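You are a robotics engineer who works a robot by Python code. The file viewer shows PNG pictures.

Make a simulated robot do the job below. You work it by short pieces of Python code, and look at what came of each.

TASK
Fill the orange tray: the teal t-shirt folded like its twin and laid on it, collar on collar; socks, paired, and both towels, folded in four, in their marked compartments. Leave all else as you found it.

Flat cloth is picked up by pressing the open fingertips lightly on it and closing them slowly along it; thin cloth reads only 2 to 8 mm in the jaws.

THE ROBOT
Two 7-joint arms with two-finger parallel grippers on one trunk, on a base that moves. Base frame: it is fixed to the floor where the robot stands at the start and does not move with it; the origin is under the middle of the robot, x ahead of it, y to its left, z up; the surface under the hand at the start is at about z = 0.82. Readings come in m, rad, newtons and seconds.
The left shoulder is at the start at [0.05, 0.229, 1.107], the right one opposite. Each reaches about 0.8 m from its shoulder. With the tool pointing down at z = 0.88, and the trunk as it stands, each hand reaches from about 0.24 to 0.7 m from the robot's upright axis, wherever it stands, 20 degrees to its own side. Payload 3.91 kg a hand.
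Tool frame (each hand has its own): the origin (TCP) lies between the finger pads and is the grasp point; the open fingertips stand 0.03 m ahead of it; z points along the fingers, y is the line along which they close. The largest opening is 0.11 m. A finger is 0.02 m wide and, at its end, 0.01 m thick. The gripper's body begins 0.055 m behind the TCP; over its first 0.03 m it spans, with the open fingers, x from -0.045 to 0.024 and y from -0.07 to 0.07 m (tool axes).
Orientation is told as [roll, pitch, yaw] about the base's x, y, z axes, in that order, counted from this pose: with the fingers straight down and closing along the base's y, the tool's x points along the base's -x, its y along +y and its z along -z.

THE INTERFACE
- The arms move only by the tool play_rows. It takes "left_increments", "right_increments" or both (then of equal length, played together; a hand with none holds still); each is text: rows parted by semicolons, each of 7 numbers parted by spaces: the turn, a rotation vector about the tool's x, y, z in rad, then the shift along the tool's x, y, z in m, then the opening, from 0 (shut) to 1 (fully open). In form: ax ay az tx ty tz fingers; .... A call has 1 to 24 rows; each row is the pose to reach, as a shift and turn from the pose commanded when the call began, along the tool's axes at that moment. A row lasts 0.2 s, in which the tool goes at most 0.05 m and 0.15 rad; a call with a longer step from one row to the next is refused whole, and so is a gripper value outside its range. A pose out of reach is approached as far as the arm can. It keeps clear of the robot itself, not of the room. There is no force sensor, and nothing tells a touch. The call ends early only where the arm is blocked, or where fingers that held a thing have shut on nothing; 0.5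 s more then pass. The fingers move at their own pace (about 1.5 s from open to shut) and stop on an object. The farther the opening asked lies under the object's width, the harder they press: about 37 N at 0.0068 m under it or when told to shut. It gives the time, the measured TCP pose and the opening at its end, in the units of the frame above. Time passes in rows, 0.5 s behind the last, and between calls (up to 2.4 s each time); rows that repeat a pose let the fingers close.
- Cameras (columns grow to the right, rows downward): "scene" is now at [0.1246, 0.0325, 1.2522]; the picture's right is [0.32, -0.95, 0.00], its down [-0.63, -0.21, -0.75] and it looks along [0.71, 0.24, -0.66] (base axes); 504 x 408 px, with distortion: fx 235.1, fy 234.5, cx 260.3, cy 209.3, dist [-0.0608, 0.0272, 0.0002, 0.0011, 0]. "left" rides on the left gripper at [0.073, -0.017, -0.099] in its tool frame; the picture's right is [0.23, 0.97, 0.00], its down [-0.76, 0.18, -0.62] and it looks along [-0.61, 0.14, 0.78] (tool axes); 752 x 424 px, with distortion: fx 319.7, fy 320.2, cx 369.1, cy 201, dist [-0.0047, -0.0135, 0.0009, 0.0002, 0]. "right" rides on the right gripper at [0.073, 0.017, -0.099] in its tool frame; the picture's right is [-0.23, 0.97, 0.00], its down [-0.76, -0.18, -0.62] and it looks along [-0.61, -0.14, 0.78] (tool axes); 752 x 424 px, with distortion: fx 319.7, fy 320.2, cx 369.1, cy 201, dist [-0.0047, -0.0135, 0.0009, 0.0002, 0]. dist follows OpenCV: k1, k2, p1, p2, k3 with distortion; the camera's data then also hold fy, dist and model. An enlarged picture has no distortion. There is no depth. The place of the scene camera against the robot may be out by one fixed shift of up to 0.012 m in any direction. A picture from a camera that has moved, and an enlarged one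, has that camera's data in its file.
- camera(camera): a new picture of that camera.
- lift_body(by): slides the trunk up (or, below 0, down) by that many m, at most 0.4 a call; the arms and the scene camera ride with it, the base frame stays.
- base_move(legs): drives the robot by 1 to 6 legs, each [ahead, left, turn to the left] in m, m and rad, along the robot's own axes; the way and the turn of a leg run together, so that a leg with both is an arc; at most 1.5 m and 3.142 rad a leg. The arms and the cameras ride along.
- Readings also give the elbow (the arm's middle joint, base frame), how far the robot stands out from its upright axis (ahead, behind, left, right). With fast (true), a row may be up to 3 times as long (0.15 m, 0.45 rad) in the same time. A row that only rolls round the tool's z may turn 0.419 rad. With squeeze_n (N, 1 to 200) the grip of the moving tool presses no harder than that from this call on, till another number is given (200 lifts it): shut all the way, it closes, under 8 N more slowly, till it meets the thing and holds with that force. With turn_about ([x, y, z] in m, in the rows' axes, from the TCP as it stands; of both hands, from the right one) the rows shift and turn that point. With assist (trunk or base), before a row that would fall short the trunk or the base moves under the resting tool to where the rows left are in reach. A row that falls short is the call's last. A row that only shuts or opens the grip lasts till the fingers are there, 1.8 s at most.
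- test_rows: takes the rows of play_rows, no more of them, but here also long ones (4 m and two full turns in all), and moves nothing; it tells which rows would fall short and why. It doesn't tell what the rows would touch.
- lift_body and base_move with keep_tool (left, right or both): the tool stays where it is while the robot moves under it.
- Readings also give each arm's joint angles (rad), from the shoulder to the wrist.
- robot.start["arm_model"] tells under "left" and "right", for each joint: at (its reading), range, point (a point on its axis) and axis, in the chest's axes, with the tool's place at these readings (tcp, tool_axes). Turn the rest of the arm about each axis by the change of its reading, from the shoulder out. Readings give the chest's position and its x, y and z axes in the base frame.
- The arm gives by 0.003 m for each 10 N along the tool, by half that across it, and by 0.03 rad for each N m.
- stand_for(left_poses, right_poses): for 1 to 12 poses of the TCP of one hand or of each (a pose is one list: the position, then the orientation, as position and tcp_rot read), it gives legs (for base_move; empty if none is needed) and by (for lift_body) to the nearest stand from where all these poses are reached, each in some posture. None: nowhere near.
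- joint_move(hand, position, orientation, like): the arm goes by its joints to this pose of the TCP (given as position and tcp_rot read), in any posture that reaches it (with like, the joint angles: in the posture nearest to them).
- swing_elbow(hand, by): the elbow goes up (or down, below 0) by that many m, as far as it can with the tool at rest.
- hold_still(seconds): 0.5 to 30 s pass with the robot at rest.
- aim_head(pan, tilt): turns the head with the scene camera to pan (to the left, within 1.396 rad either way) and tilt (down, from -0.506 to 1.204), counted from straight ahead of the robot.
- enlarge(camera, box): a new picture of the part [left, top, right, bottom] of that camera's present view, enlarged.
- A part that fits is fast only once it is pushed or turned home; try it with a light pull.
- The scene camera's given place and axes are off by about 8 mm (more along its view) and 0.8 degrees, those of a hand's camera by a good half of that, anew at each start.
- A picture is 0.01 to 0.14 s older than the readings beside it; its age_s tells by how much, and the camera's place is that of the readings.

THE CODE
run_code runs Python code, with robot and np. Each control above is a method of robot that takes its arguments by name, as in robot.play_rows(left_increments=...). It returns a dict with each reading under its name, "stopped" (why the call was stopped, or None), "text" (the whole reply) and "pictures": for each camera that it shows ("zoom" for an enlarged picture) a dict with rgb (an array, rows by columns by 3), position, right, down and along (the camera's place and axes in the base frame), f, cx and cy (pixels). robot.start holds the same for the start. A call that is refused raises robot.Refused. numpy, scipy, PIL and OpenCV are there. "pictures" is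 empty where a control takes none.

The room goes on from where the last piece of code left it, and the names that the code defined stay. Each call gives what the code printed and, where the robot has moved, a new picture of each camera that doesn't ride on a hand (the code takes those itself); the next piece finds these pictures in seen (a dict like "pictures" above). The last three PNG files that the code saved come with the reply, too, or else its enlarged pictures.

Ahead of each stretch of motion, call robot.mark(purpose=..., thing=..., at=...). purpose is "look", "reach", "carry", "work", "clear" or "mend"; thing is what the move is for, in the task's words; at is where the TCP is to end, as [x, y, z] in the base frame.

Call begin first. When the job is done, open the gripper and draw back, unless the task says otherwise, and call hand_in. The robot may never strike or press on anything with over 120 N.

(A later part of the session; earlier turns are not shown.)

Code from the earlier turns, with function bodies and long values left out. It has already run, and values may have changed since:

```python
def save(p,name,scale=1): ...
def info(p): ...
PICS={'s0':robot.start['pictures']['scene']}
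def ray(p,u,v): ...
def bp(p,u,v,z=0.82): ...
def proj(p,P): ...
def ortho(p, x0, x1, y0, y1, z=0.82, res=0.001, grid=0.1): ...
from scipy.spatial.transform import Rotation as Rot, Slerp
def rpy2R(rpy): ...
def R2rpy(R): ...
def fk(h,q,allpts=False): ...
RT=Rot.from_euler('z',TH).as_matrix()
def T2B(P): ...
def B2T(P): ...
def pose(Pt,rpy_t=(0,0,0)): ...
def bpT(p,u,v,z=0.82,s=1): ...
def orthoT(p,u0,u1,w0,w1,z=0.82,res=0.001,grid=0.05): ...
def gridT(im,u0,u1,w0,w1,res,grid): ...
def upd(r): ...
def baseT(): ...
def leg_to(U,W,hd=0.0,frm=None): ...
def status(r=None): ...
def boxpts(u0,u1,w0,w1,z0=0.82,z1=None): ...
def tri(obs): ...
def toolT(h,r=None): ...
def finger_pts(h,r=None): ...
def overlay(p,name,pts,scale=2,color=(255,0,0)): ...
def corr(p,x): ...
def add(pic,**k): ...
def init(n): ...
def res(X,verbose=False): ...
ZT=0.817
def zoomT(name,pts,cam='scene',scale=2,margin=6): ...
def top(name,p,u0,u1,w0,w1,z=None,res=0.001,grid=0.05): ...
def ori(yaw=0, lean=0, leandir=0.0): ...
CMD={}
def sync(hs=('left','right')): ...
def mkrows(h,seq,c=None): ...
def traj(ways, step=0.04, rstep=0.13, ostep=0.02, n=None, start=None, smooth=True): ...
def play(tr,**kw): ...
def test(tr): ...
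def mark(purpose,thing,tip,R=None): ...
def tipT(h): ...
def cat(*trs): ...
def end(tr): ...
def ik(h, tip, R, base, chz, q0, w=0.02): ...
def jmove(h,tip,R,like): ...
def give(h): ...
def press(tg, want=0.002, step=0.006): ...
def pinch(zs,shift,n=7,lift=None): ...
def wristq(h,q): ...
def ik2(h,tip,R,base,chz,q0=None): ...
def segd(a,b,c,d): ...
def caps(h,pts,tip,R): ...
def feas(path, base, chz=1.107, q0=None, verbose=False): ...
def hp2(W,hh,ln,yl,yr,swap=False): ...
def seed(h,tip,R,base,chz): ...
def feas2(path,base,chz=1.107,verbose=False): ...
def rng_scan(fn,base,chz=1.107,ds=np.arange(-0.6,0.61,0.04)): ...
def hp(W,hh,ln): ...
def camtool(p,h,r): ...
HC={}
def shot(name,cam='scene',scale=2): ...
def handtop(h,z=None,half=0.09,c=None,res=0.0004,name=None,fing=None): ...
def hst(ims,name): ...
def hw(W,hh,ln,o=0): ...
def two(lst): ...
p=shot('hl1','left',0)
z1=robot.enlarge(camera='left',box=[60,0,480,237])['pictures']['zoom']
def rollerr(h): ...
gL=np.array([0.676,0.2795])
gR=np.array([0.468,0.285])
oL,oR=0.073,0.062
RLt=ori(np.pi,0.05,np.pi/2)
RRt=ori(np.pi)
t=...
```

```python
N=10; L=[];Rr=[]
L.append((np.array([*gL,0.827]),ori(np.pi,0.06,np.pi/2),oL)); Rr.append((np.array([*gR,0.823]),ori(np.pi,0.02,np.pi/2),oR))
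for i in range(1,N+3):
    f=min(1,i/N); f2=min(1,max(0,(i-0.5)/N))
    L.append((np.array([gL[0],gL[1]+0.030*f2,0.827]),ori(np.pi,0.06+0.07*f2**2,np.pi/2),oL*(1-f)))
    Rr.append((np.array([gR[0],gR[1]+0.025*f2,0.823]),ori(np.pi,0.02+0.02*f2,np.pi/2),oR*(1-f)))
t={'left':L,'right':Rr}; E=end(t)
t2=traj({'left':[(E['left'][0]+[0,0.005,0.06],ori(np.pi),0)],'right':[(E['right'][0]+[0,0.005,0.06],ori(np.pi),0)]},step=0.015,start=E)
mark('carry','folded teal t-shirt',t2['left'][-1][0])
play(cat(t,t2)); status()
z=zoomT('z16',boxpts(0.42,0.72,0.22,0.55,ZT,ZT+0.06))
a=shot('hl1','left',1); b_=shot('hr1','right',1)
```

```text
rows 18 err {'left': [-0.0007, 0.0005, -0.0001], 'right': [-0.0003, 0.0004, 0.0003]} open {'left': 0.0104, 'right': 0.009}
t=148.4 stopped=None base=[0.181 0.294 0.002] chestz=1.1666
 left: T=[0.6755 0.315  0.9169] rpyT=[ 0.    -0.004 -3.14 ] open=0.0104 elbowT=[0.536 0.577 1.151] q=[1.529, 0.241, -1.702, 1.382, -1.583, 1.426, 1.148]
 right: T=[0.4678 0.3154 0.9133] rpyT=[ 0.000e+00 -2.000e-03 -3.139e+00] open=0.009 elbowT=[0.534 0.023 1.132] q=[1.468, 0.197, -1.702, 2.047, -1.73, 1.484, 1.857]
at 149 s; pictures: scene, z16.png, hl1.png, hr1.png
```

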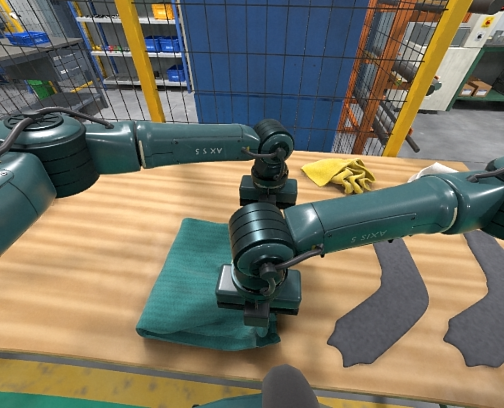

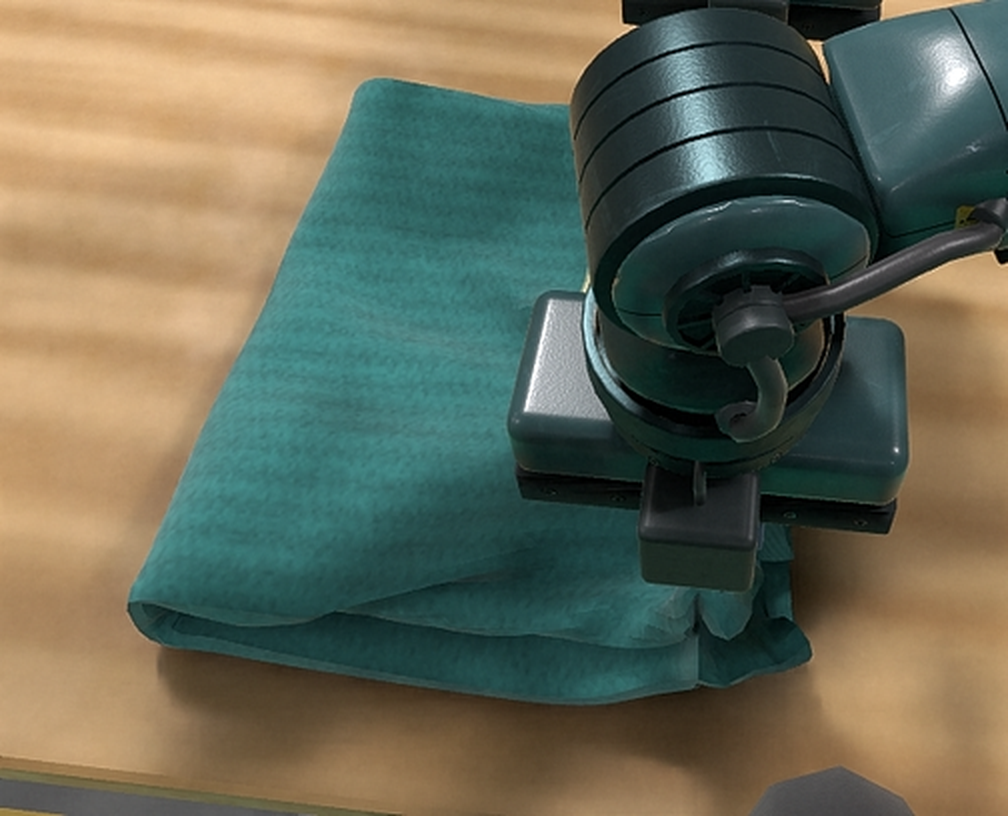

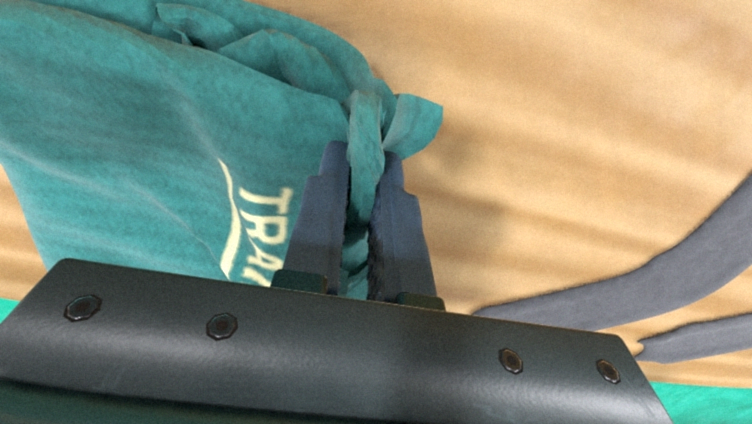

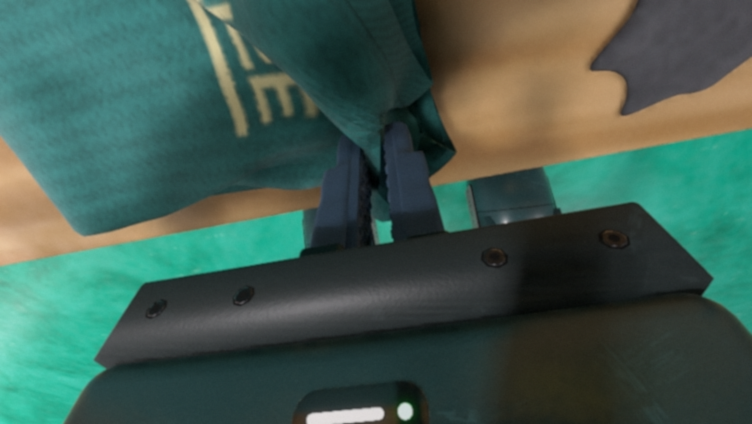

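```python
HS=0.106
def hc(U,W,z,ang,ln=0.0,o=0,hs=None):
    # midpoint, turn `ang` (0: left hand far; pi/2: left hand left), lean away from the cloth's fold end
    hs=hs or HS; d=np.array([np.cos(ang),np.sin(ang)]); R=ori(np.pi+ang,ln,ang-np.pi/2)
    return (np.array([U+d[0]*hs,W+d[1]*hs,z+0.002]),R,o),(np.array([U-d[0]*hs,W-d[1]*hs,z-0.002]),R,o)
t=traj(two([hc(0.572,0.37,0.99,0.0,0.05),hc(0.575,0.41,1.09,0.08,0.12),hc(0.585,0.39,1.15,0.45,0.2),hc(0.60,0.34,1.165,1.0,0.28),hc(0.61,0.294,1.165,np.pi/2,0.32)]),step=0.025,rstep=0.1)
mark('carry','folded teal t-shirt',[0.945,1.27,0.85])
r=test(t)
if 'every row' in r['text']:
    play(t); status()
    p=shot('s8')
```

```text
test 25 : every row is in reach
rows 25 err {'left': [0.0, 0.0001, -0.0004], 'right': [0.0001, 0.0006, 0.0001]} open {'left': 0.0094, 'right': 0.0086}
t=154.9 stopped=None base=[0.181 0.294 0.002] chestz=1.1679
 left: T=[0.6006 0.4002 1.1951] rpyT=[ 0.319 -0.002 -1.577] open=0.0094 elbowT=[0.457 0.681 1.31 ] q=[2.131, 0.602, -1.538, 1.874, -1.328, 1.67, 2.857]
 right: T=[0.6008 0.1885 1.1916] rpyT=[ 0.316  0.005 -1.575] open=0.0086 elbowT=[ 0.459 -0.093  1.303] q=[2.093, 0.599, -1.503, 1.876, -1.351, 1.688, -0.271]
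at 155 s; pictures: scene, s8.png
```

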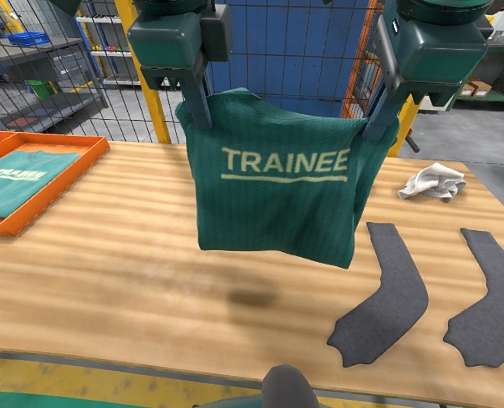

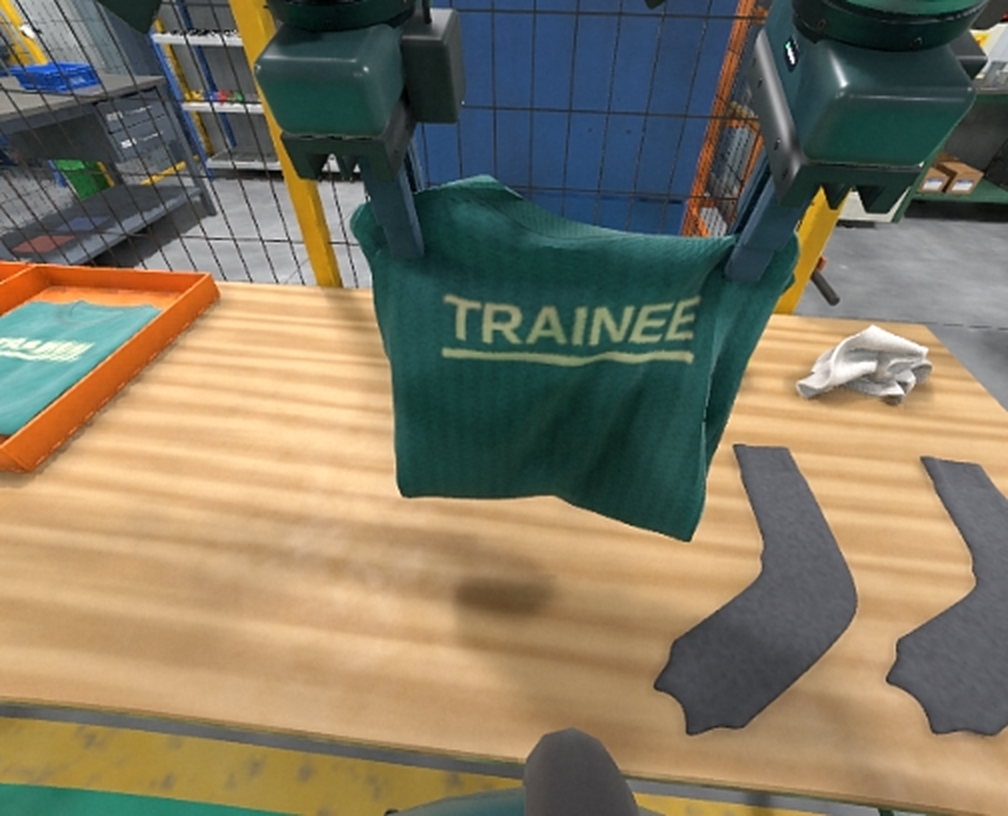

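```python
def bpU(p,u,v,U,s=1):
    u=(u+0.5)/s-0.5; v=(v+0.5)/s-0.5
    d=RT.T@ray(p,u,v); o=B2T(p['position']); return o+d*(U-o[0])/d[0]
for uv in [(402,497),(555,497),(690,541)]: print(bpU(PICS['s8'],*uv,0.61,2).round(3),bpU(PICS['s8'],*uv,0.58,2).round(3))
lay=[hc(0.675,1.163,1.165,np.pi/2,0.32),hc(0.70,1.163,1.10,np.pi/2,0.3),hc(0.80,1.163,0.99,np.pi/2,0.3),hc(0.945,1.163,0.86,np.pi/2,0.33)]
for cz in [1.167,1.11,1.07]:
    print(cz,feas2([{'left':a[:2],'right':b[:2]} for a,b in lay],[0.24,1.163,0],cz))
mark('carry','folded teal t-shirt',[0.675,1.27,1.165])
r=upd(robot.base_move(legs=[leg_to(0.24,1.163)])); sync(); status()
upd(robot.aim_head(pan=0.0,tilt=0.7))
p=shot('s9')
```

```text
[0.61  0.457 0.874] [0.58  0.442 0.917]
[0.61  0.291 0.897] [0.58  0.292 0.938]
[0.61  0.135 0.834] [0.58  0.152 0.881]
1.167 (np.float64(0.0001), np.float64(0.07), np.float64(0.063))
1.11 (np.float64(0.0001), np.float64(0.2), np.float64(0.063))
1.07 (np.float64(0.0001), np.float64(0.17), np.float64(0.063))
t=163.4 stopped=None base=[0.24  1.146 0.006] chestz=1.1679
 left: T=[0.6587 1.2586 1.195 ] rpyT=[ 0.317 -0.002 -1.566] open=0.0094 elbowT=[0.512 1.538 1.311] q=[2.131, 0.602, -1.538, 1.874, -1.328, 1.672, 2.861]
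 right: T=[0.6605 1.0471 1.1914] rpyT=[ 0.316  0.005 -1.568] open=0.0086 elbowT=[0.521 0.764 1.303] q=[2.094, 0.597, -1.504, 1.878, -1.351, 1.688, -0.267]
at 165 s; pictures: scene, s9.png
```

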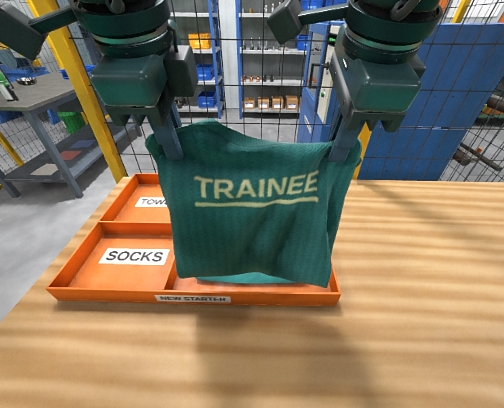

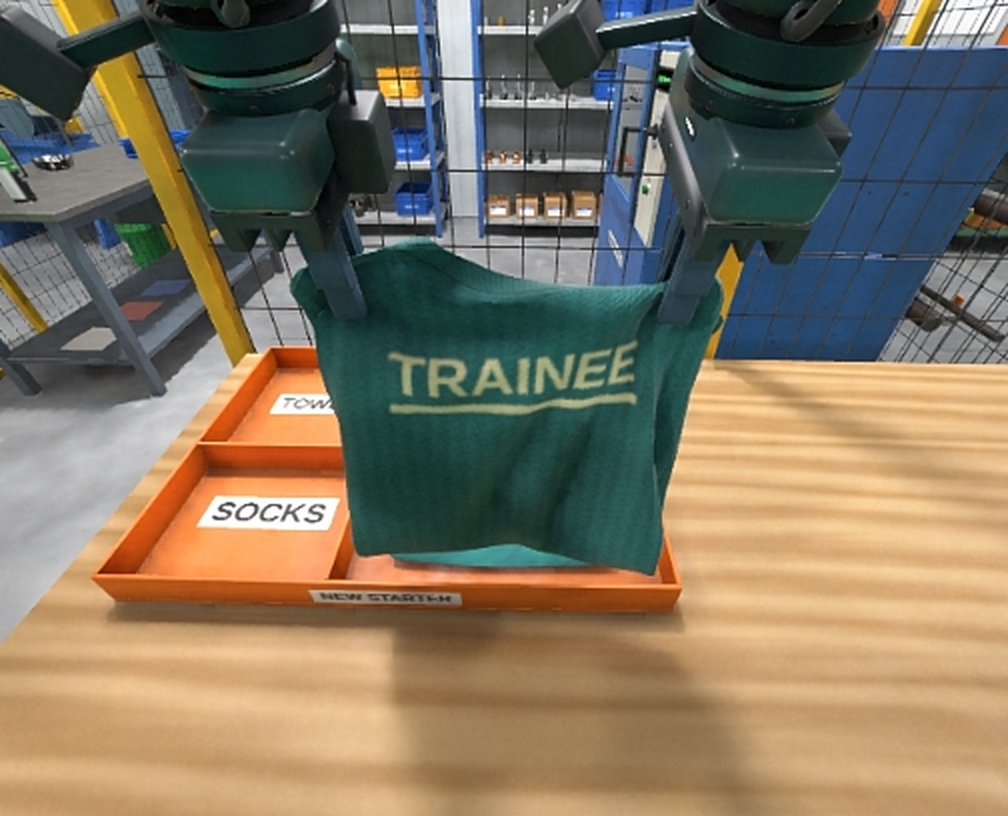

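```python
p=PICS['s9']
for nm,uv in dict(NR=(683,587),NL=(92,577),div=(331,579),FL=(268,347),mid=(198,443)).items(): print(nm,bpT(p,*uv,0.8665,2).round(3))
WC=1.163
t=traj(two([hc(0.73,WC,1.165,np.pi/2,0.32)]),step=0.02)
mark('carry','folded teal t-shirt',[0.945,WC+HS,0.86])
play(t)
upd(robot.lift_body(by=-0.055)); sync(); 
t=traj(two([hc(0.755,WC,1.09,np.pi/2,0.32),hc(0.805,WC,1.05,np.pi/2,0.32),hc(0.88,WC,0.965,np.pi/2,0.32),hc(0.925,WC,0.90,np.pi/2,0.3),hc(0.938,WC,0.875,np.pi/2,0.28)]),step=0.018)
r=test(t)
if 'every row' in r['text']:
    play(t)
status()
z=zoomT('z15',boxpts(0.62,1.1,0.97,1.36,ZT,ZT+0.06)); top('o1',z,0.6,1.15,0.92,1.42,z=0.85,res=0.0007)
```

```text
NR [0.636 0.978 0.866]
NL [0.637 1.597 0.866]
div [0.641 1.343 0.866]
FL [1.095 1.599 0.866]
mid [0.843 1.593 0.866]
rows 4 err {'left': [0.0, -0.0002, 0.0002], 'right': [0.0002, -0.0001, -0.0002]} open {'left': 0.0094, 'right': 0.0086}
test 18 : every row is in reach
rows 18 err {'left': [-0.0003, 0.0018, 0.0006], 'right': [-0.0006, -0.0004, -0.0001]} open {'left': 0.0094, 'right': 0.0086}
t=171.6 stopped=None base=[0.24  1.146 0.006] chestz=1.1124
 left: T=[0.9293 1.2707 0.9064] rpyT=[ 0.283  0.002 -1.575] open=0.0094 elbowT=[0.598 1.381 1.107] q=[1.562, 0.066, -1.696, 0.517, -1.592, 1.248, 2.035]
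 right: T=[0.9291 1.0565 0.9017] rpyT=[ 0.279  0.005 -1.573] open=0.0086 elbowT=[0.598 0.943 1.102] q=[1.545, -0.002, -1.669, 0.447, -1.616, 1.253, -1.093]
at 172 s; pictures: scene, z15.png, o1.png
```

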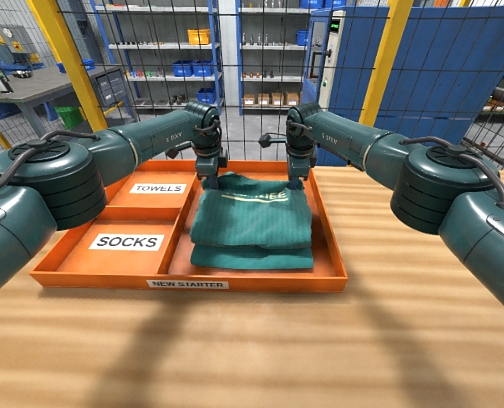

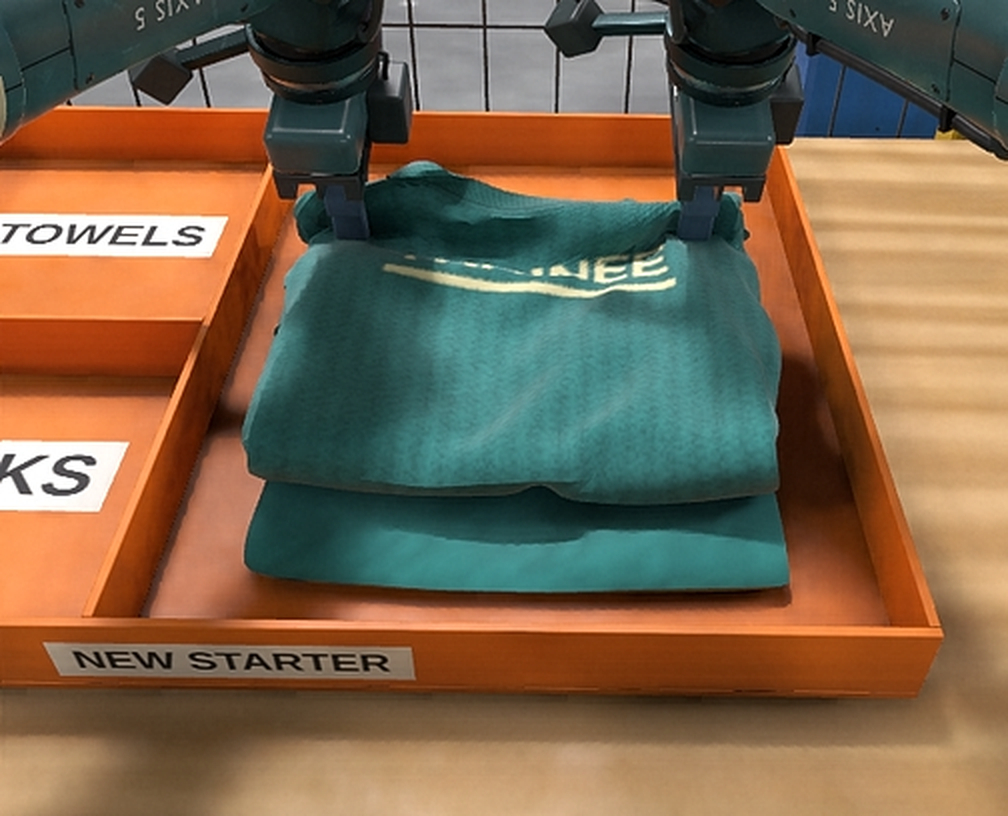

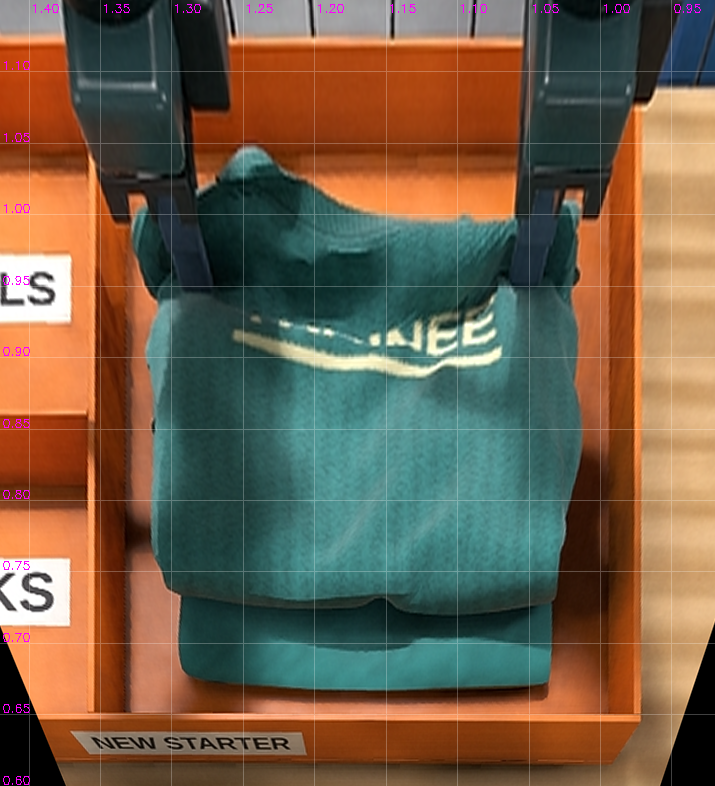

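```python
t=traj(two([hc(0.955,WC,0.868,np.pi/2,0.37),hc(0.958,WC,0.858,np.pi/2,0.39)]),step=0.008)
t2=traj(two([hc(0.972,WC,0.866,np.pi/2,0.47,0.05),hc(0.975,WC,0.895,np.pi/2,0.48,0.055),hc(0.93,WC,0.97,np.pi/2,0.4,0.055,hs=0.15)]),step=[0.01,0.015,0.035],ostep=0.009,start=end(t))
r=test(cat(t,t2))
if 'every row' in r['text']:
    play(t); mark('clear','folded teal t-shirt',t2['left'][-1][0],t2['left'][-1][1]); play(t2)
status()
z=zoomT('z15',boxpts(0.62,1.1,0.97,1.36,ZT,ZT+0.06)); top('o1',z,0.6,1.15,0.92,1.42,z=0.855,res=0.0007)
b_=shot('hr1','right',1)
```

```text
test 15 : every row is in reach
rows 4 err {'left': [-0.0027, 0.0008, 0.0073], 'right': [-0.0014, -0.0002, 0.0051]} open {'left': 0.0094, 'right': 0.0086}
rows 11 err {'left': [-0.0004, 0.0014, -0.0004], 'right': [-0.0005, -0.0007, -0.0007]} open {'left': 0.0547, 'right': 0.0547}
t=175.9 stopped=None base=[0.24  1.146 0.006] chestz=1.1123
 left: T=[0.9179 1.3142 0.9992] rpyT=[ 0.402  0.005 -1.566] open=0.0547 elbowT=[0.583 1.462 1.16 ] q=[1.738, 0.33, -1.7, 0.927, -1.634, 1.278, 2.19]
 right: T=[0.9178 1.0122 0.9949] rpyT=[ 0.4    0.002 -1.565] open=0.0547 elbowT=[0.59  0.853 1.156] q=[1.721, 0.291, -1.679, 0.916, -1.653, 1.283, -0.923]
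at 176 s; pictures: scene, z15.png, o1.png, hr1.png
```

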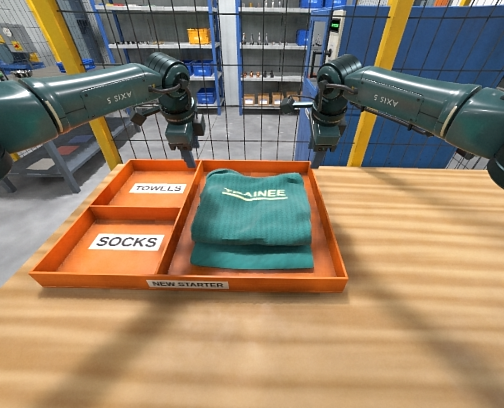

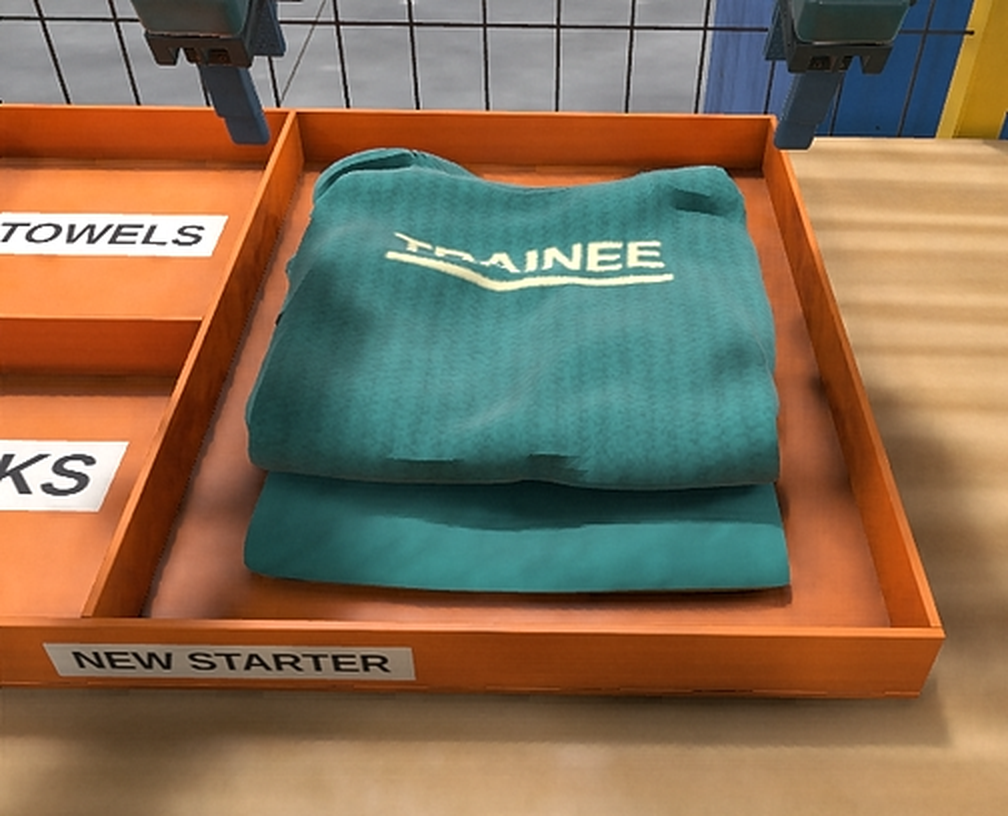

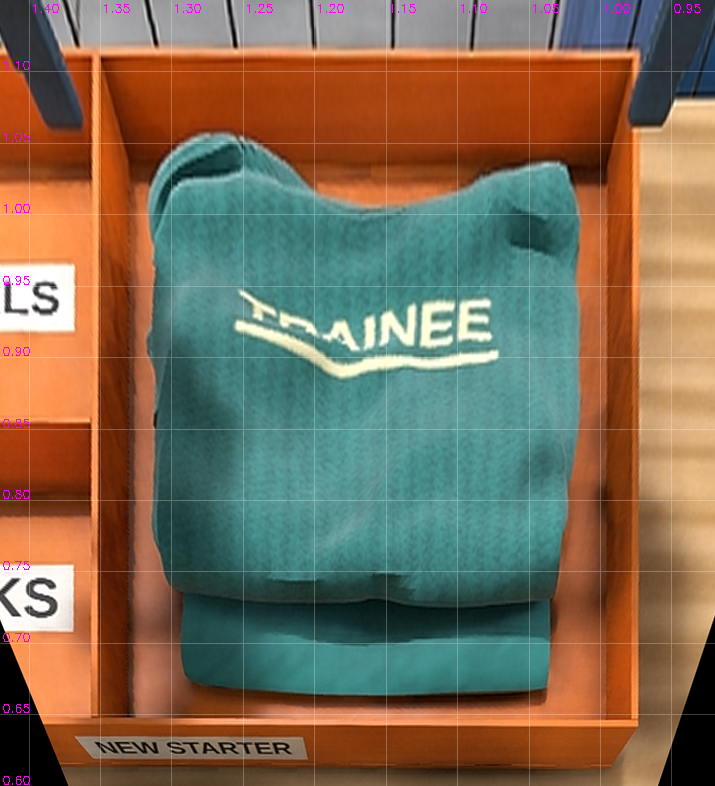

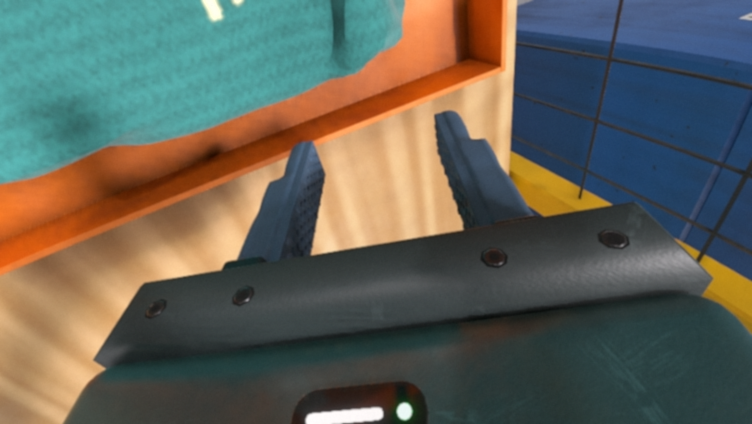

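```python
a=shot('hl1','left',1.4)
z=zoomT('z16',boxpts(0.92,1.05,1.0,1.33,0.85,0.89))
z1=robot.enlarge(camera='right',box=[130,0,480,150])['pictures']['zoom']; save(z1,'zr.png',1.3)
```

```text
at 176 s; pictures: hl1.png, z16.png, zr.png
```

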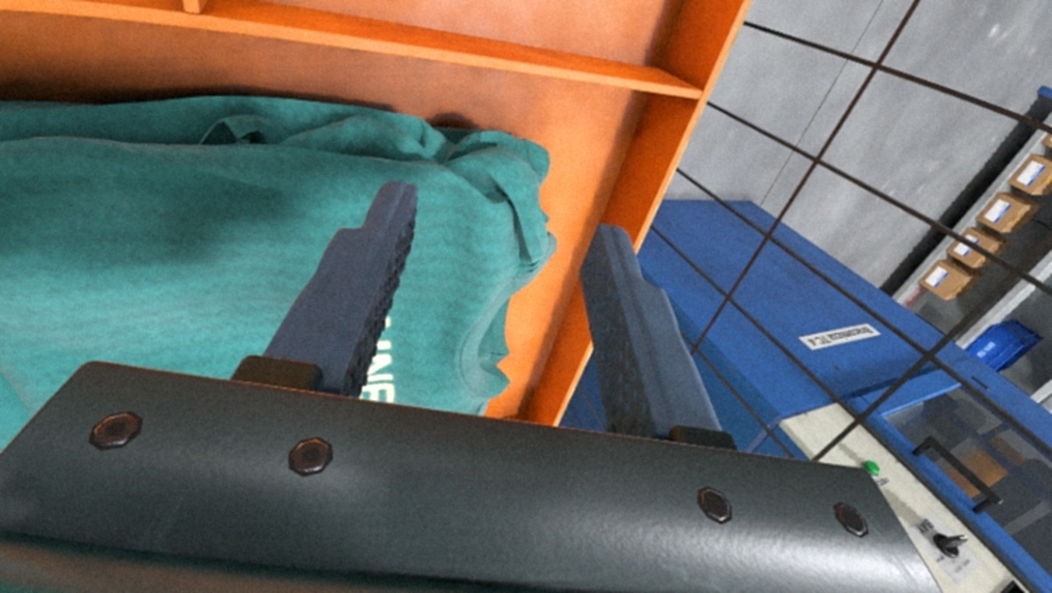

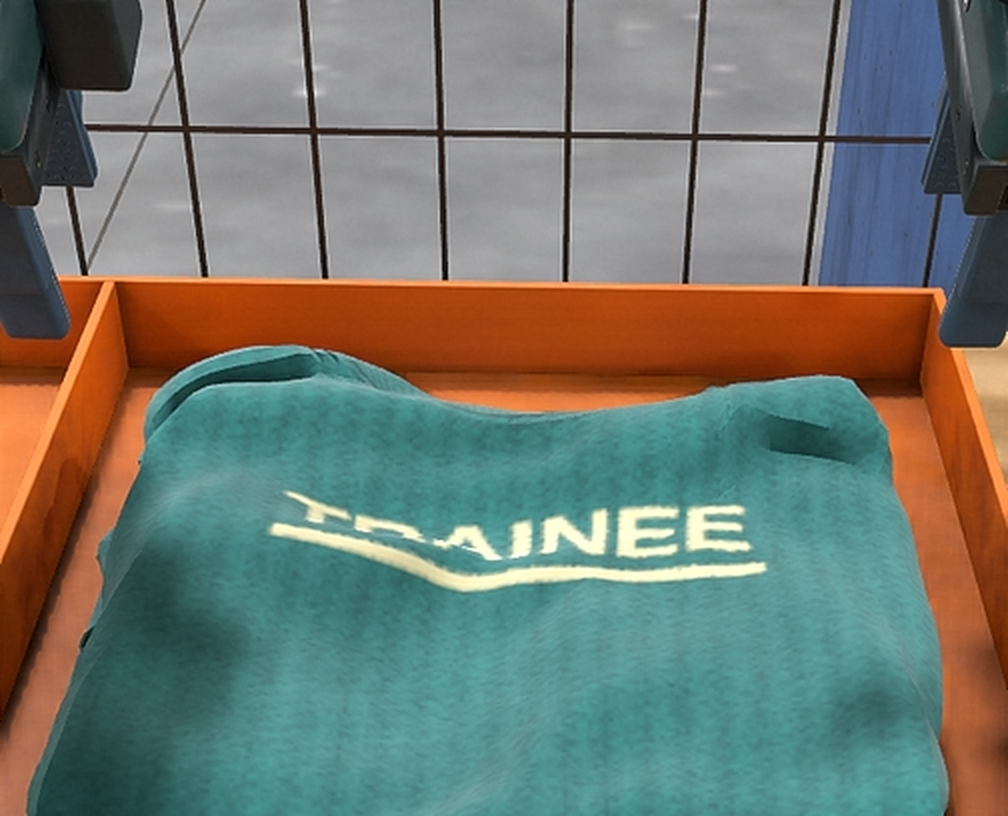

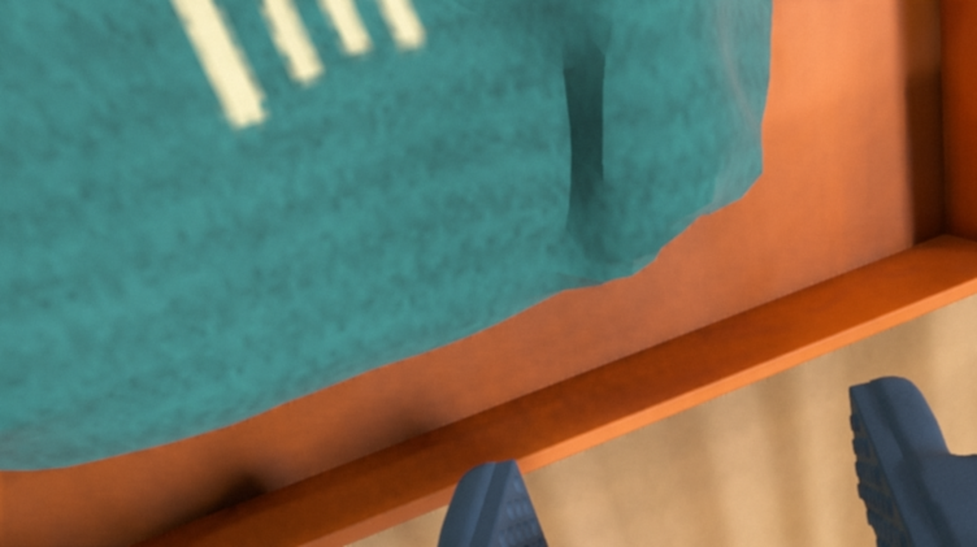

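```python
zr=corr(z1,HC['right']); PICS['zr']=zr
z2_=robot.enlarge(camera='left',box=[240,70,440,310])['pictures']['zoom']; zl=corr(z2_,HC['left']); PICS['zl']=zl; save(zl,'zl.png',2)
print('underline end',tri([(PICS['z16'],765,568,2),(zr,250,123,1.3)]))
print('E top',tri([(PICS['z16'],742,509,2),(zr,418,47,1.3)]))
print('dent',tri([(PICS['z16'],855,458,2),(zr,582,250,1.3)]))
print('corner',tri([(PICS['z16'],852,378,2),(zr,760,172,1.3)]))
top('o1',PICS['hl1'],0.75,1.12,1.0,1.4,z=0.86,res=0.0005,grid=0.02)
```

```text
underline end (array([0.8866, 1.0735, 0.8659]), array([0.0002, 0.0002]))
E top (array([0.9258, 1.0781, 0.8636]), array([0.0007, 0.0007]))
dent (array([0.9461, 1.0325, 0.874 ]), array([0.0027, 0.0027]))
corner (array([0.9934, 1.0327, 0.8796]), array([0.0015, 0.0015]))
at 176 s; pictures: zl.png, o1.png
```

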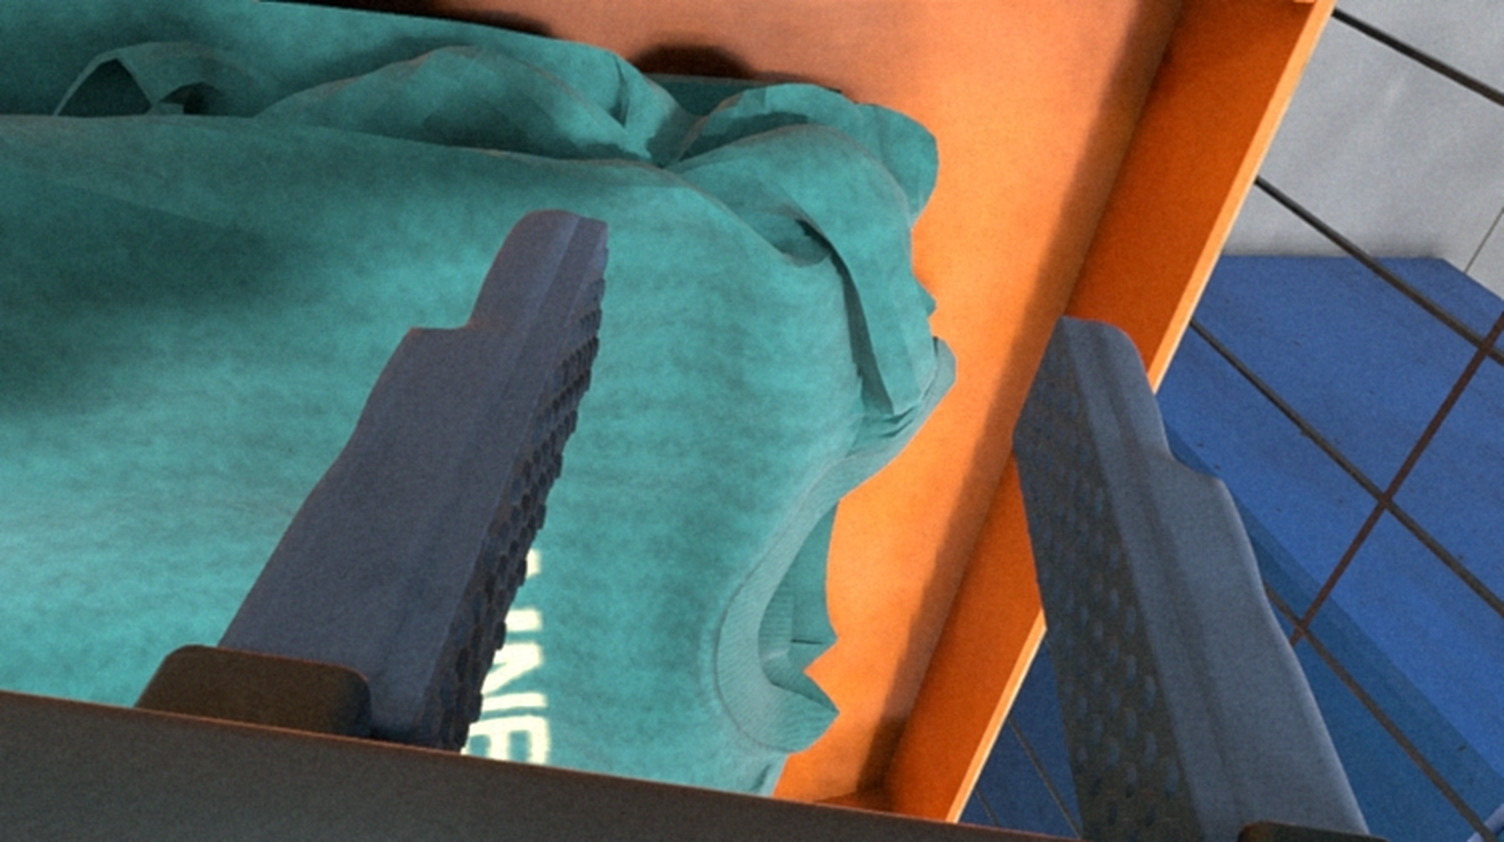

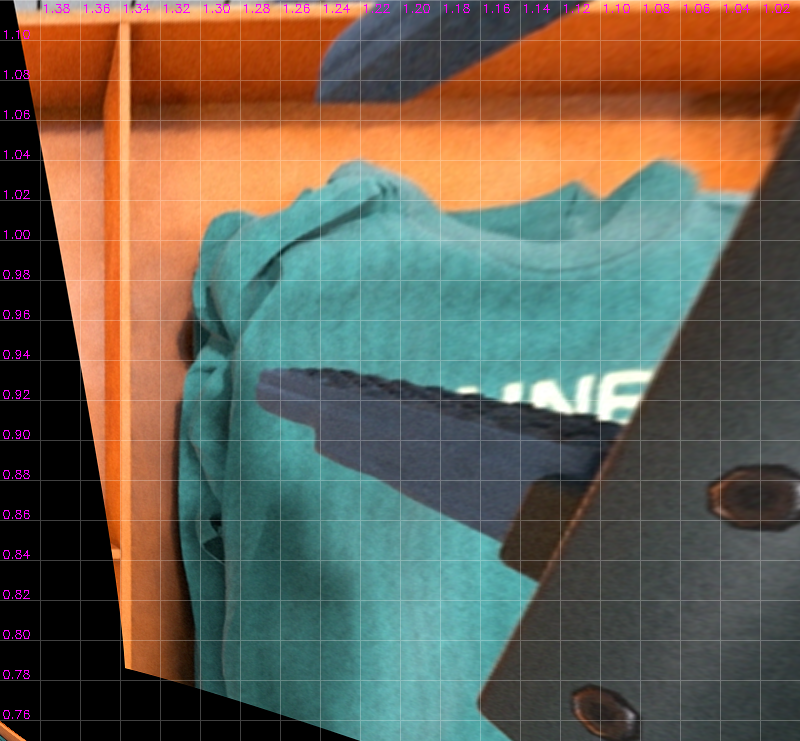

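```python
def hd2(U,z,ln,o=0.05,hs=0.09,dz=0.003): return (np.array([U,WC+hs,z+dz]),ori(np.pi,ln,0),o),(np.array([U,WC-hs,z]),ori(np.pi,ln,0),o)
t=traj(two([hd2(0.82,0.93,0.1,hs=0.11),hd2(0.775,0.885,0.0),hd2(0.772,0.858,0.0)]),step=[0.04,0.03,0.01])
mark('mend','folded teal t-shirt (square it on its twin)',t['left'][-1][0])
r=test(t)
if 'every row' in r['text']:
    play(t)
    for k in range(4):
        low=[h for h in CMD if give(h)<0.0009]
        if not low: break
        play(traj({h:[(CMD[h][0]-[0,0,0.003],CMD[h][1],CMD[h][2])] for h in low},n=1))
    status()
```

```text
test 18 : every row is in reach
rows 18 err {'left': [-0.0002, 0.0012, 0.0004], 'right': [-0.0012, -0.0014, -0.0008]} open {'left': 0.0486, 'right': 0.0508}
rows 1 err {'left': [0.0002, 0.0015, 0.002], 'right': [-0.0015, -0.0016, 0.0004]} open {'left': 0.0486, 'right': 0.0508}
rows 1 err {'right': [-0.0009, -0.0009, 0.0016]} open {'right': 0.0504}
t=181.0 stopped=None base=[0.24  1.146 0.006] chestz=1.1125
 left: T=[0.772  1.2543 0.89  ] rpyT=[-3.000e-03  2.000e-03 -3.139e+00] open=0.0486 elbowT=[0.581 1.482 1.122] q=[1.613, 0.394, -1.745, 1.346, -1.499, 1.428, 0.941]
 right: T=[0.7712 1.0722 0.8836] rpyT=[ 3.000e-03 -2.000e-03  3.141e+00] open=0.0504 elbowT=[0.589 0.838 1.113] q=[1.583, 0.339, -1.721, 1.312, -1.522, 1.438, 0.974]
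at 181 s; pictures: scene
```

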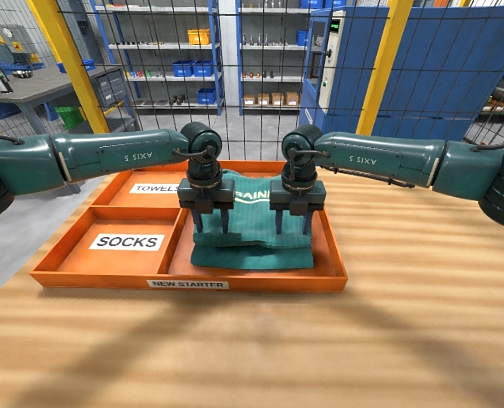

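```python
z=zoomT('z15',boxpts(0.62,1.1,0.97,1.36,ZT,ZT+0.06),scale=0); im0=orthoT(z,0.6,1.15,0.95,1.38,z=0.85,res=0.0008)
t=traj(two([hd2(0.771,0.8533,0.0,dz=0.0062),hd2(0.755,0.8533,0.0,dz=0.0062)]),step=0.005)
mark('mend','folded teal t-shirt (square it on its twin)',[0.728,WC+0.09,0.86])
play(t)
z=zoomT('z15',boxpts(0.62,1.1,0.97,1.36,ZT,ZT+0.06),scale=0); hst([im0,orthoT(z,0.6,1.15,0.95,1.38,z=0.85,res=0.0008)],'o1')
```

```text
rows 4 err {'left': [0.0003, 0.0015, 0.0004], 'right': [-0.0003, -0.0013, 0.0004]} open {'left': 0.0486, 'right': 0.0508}
at 182 s; pictures: scene, o1.png
```

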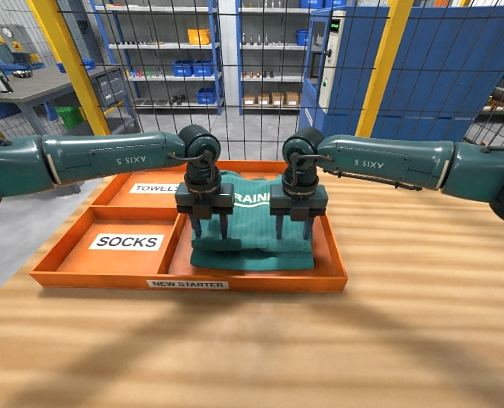

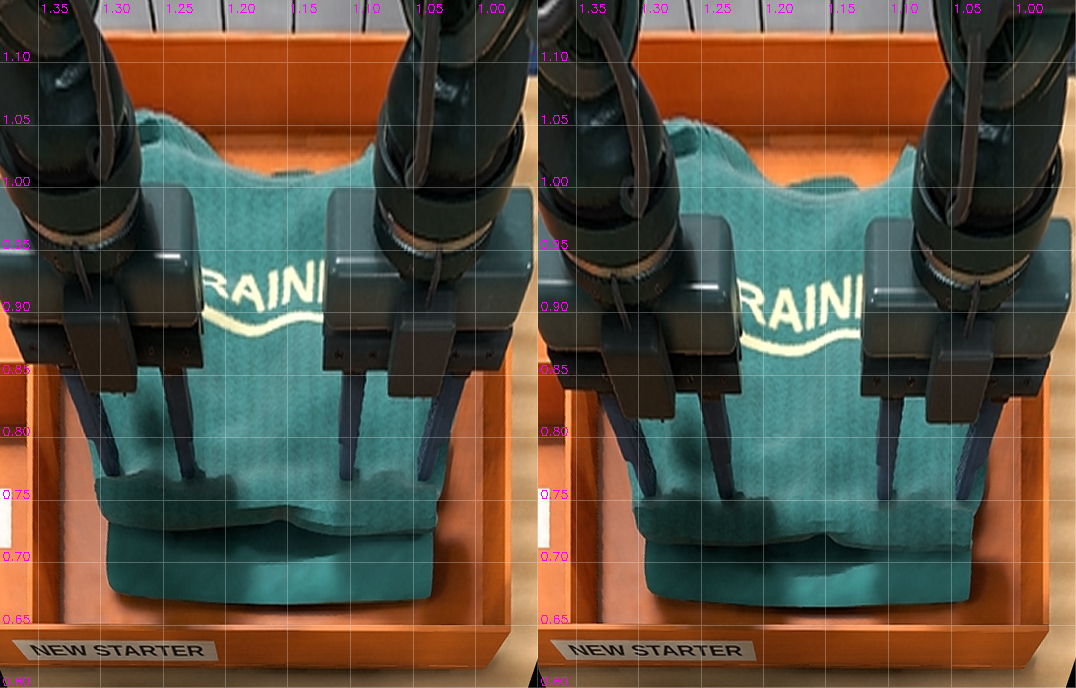

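```python
t=traj(two([hd2(0.750,0.8543,0.0,dz=0.0062),hd2(0.730,0.8543,0.0,dz=0.0062)]),step=0.006)
t2=traj(two([hd2(0.735,0.895,0.0,dz=0.004),hd2(0.83,0.95,0.2,0.04,hs=0.13),hd2(0.90,0.955,0.4,0.03,hs=0.14)]),step=[0.02,0.04,0.035],start=end(t))
play(t)
r=test(t2)
if 'every row' in r['text']: play(t2)
z=zoomT('z15',boxpts(0.62,1.1,0.97,1.36,ZT,ZT+0.06))
a=shot('hleft','left',0); b_=shot('hright','right',0)
hst([orthoT(z,0.6,1.15,0.95,1.38,z=0.85,res=0.0008)],'o1')
hst([a['rgb'][:330,100:700],b_['rgb'][:330,50:650]],'ht')
```

```text
rows 5 err {'left': [0.0008, 0.0012, -0.0004], 'right': [0.0002, -0.0014, 0.0]} open {'left': 0.0486, 'right': 0.0508}
test 7 : every row is in reach
rows 7 err {'left': [0.0, 0.0016, 0.0001], 'right': [-0.0007, -0.0008, -0.0003]} open {'left': 0.0295, 'right': 0.0299}
at 186 s; pictures: scene, z15.png, o1.png, ht.png
```

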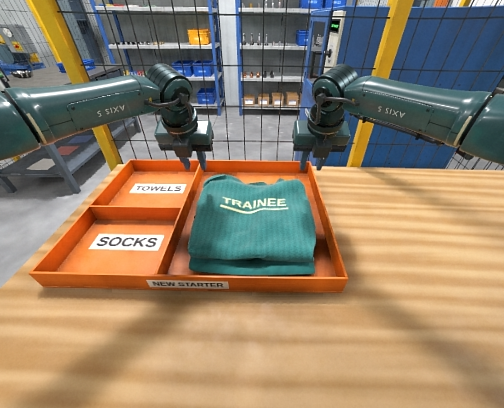

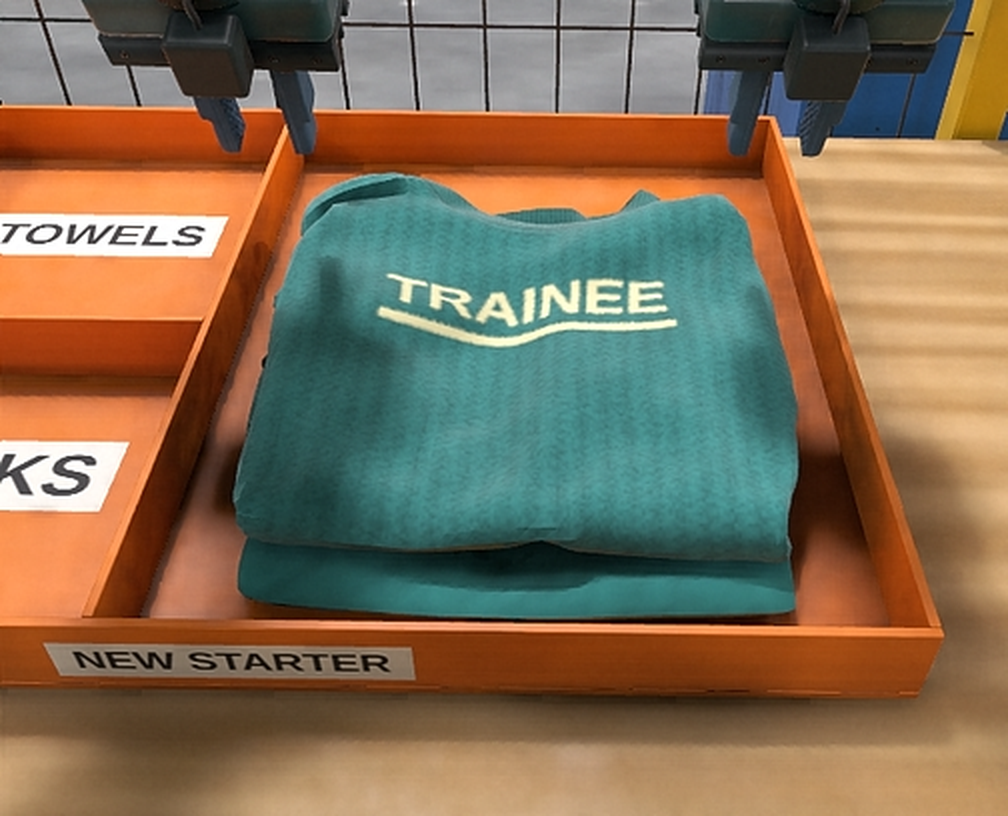

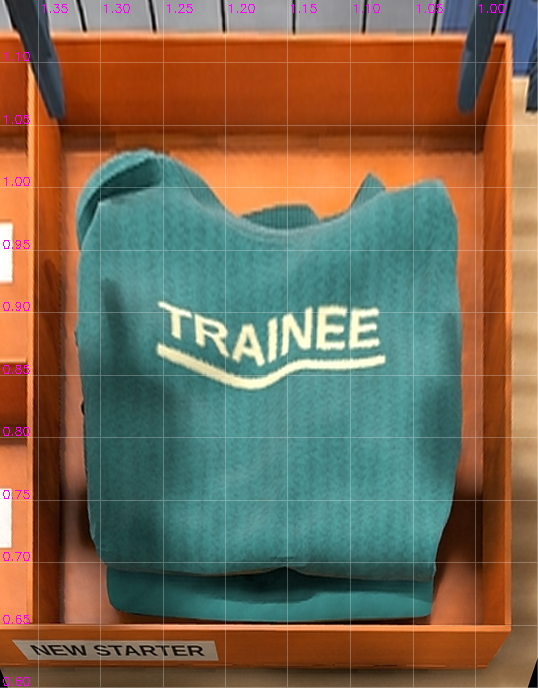

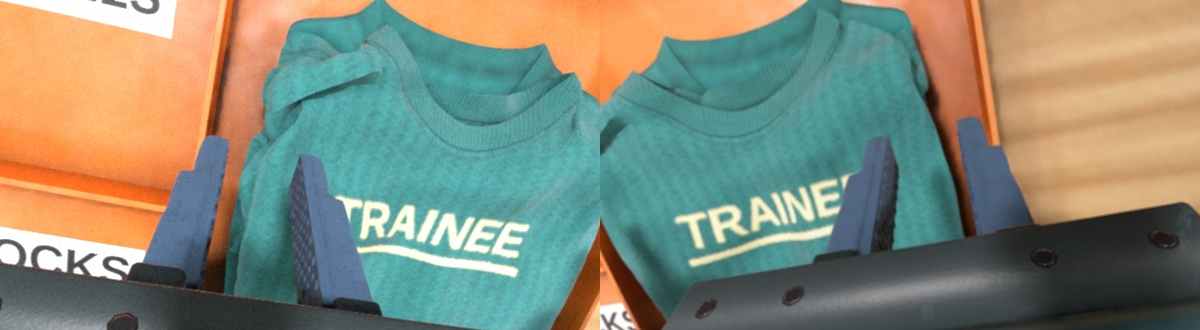

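```python
def hzoom(h,box,name,scale=1):
    z=corr(robot.enlarge(camera=h,box=box)['pictures']['zoom'],HC[h]); PICS[name]=z
    if scale: save(z,name+'.png',scale)
    return z
zl=hzoom('left',[340,0,740,225],'zl',1.4); zr=hzoom('right',[30,0,430,225],'zr',1.4)
hst([orthoT(PICS['hleft'],0.82,1.1,0.98,1.35,z=0.86,res=0.0006,grid=0.02),orthoT(PICS['hright'],0.82,1.1,0.98,1.35,z=0.86,res=0.0006,grid=0.02)],'o1')
```

```text
at 186 s; pictures: zl.png, zr.png, o1.png
```

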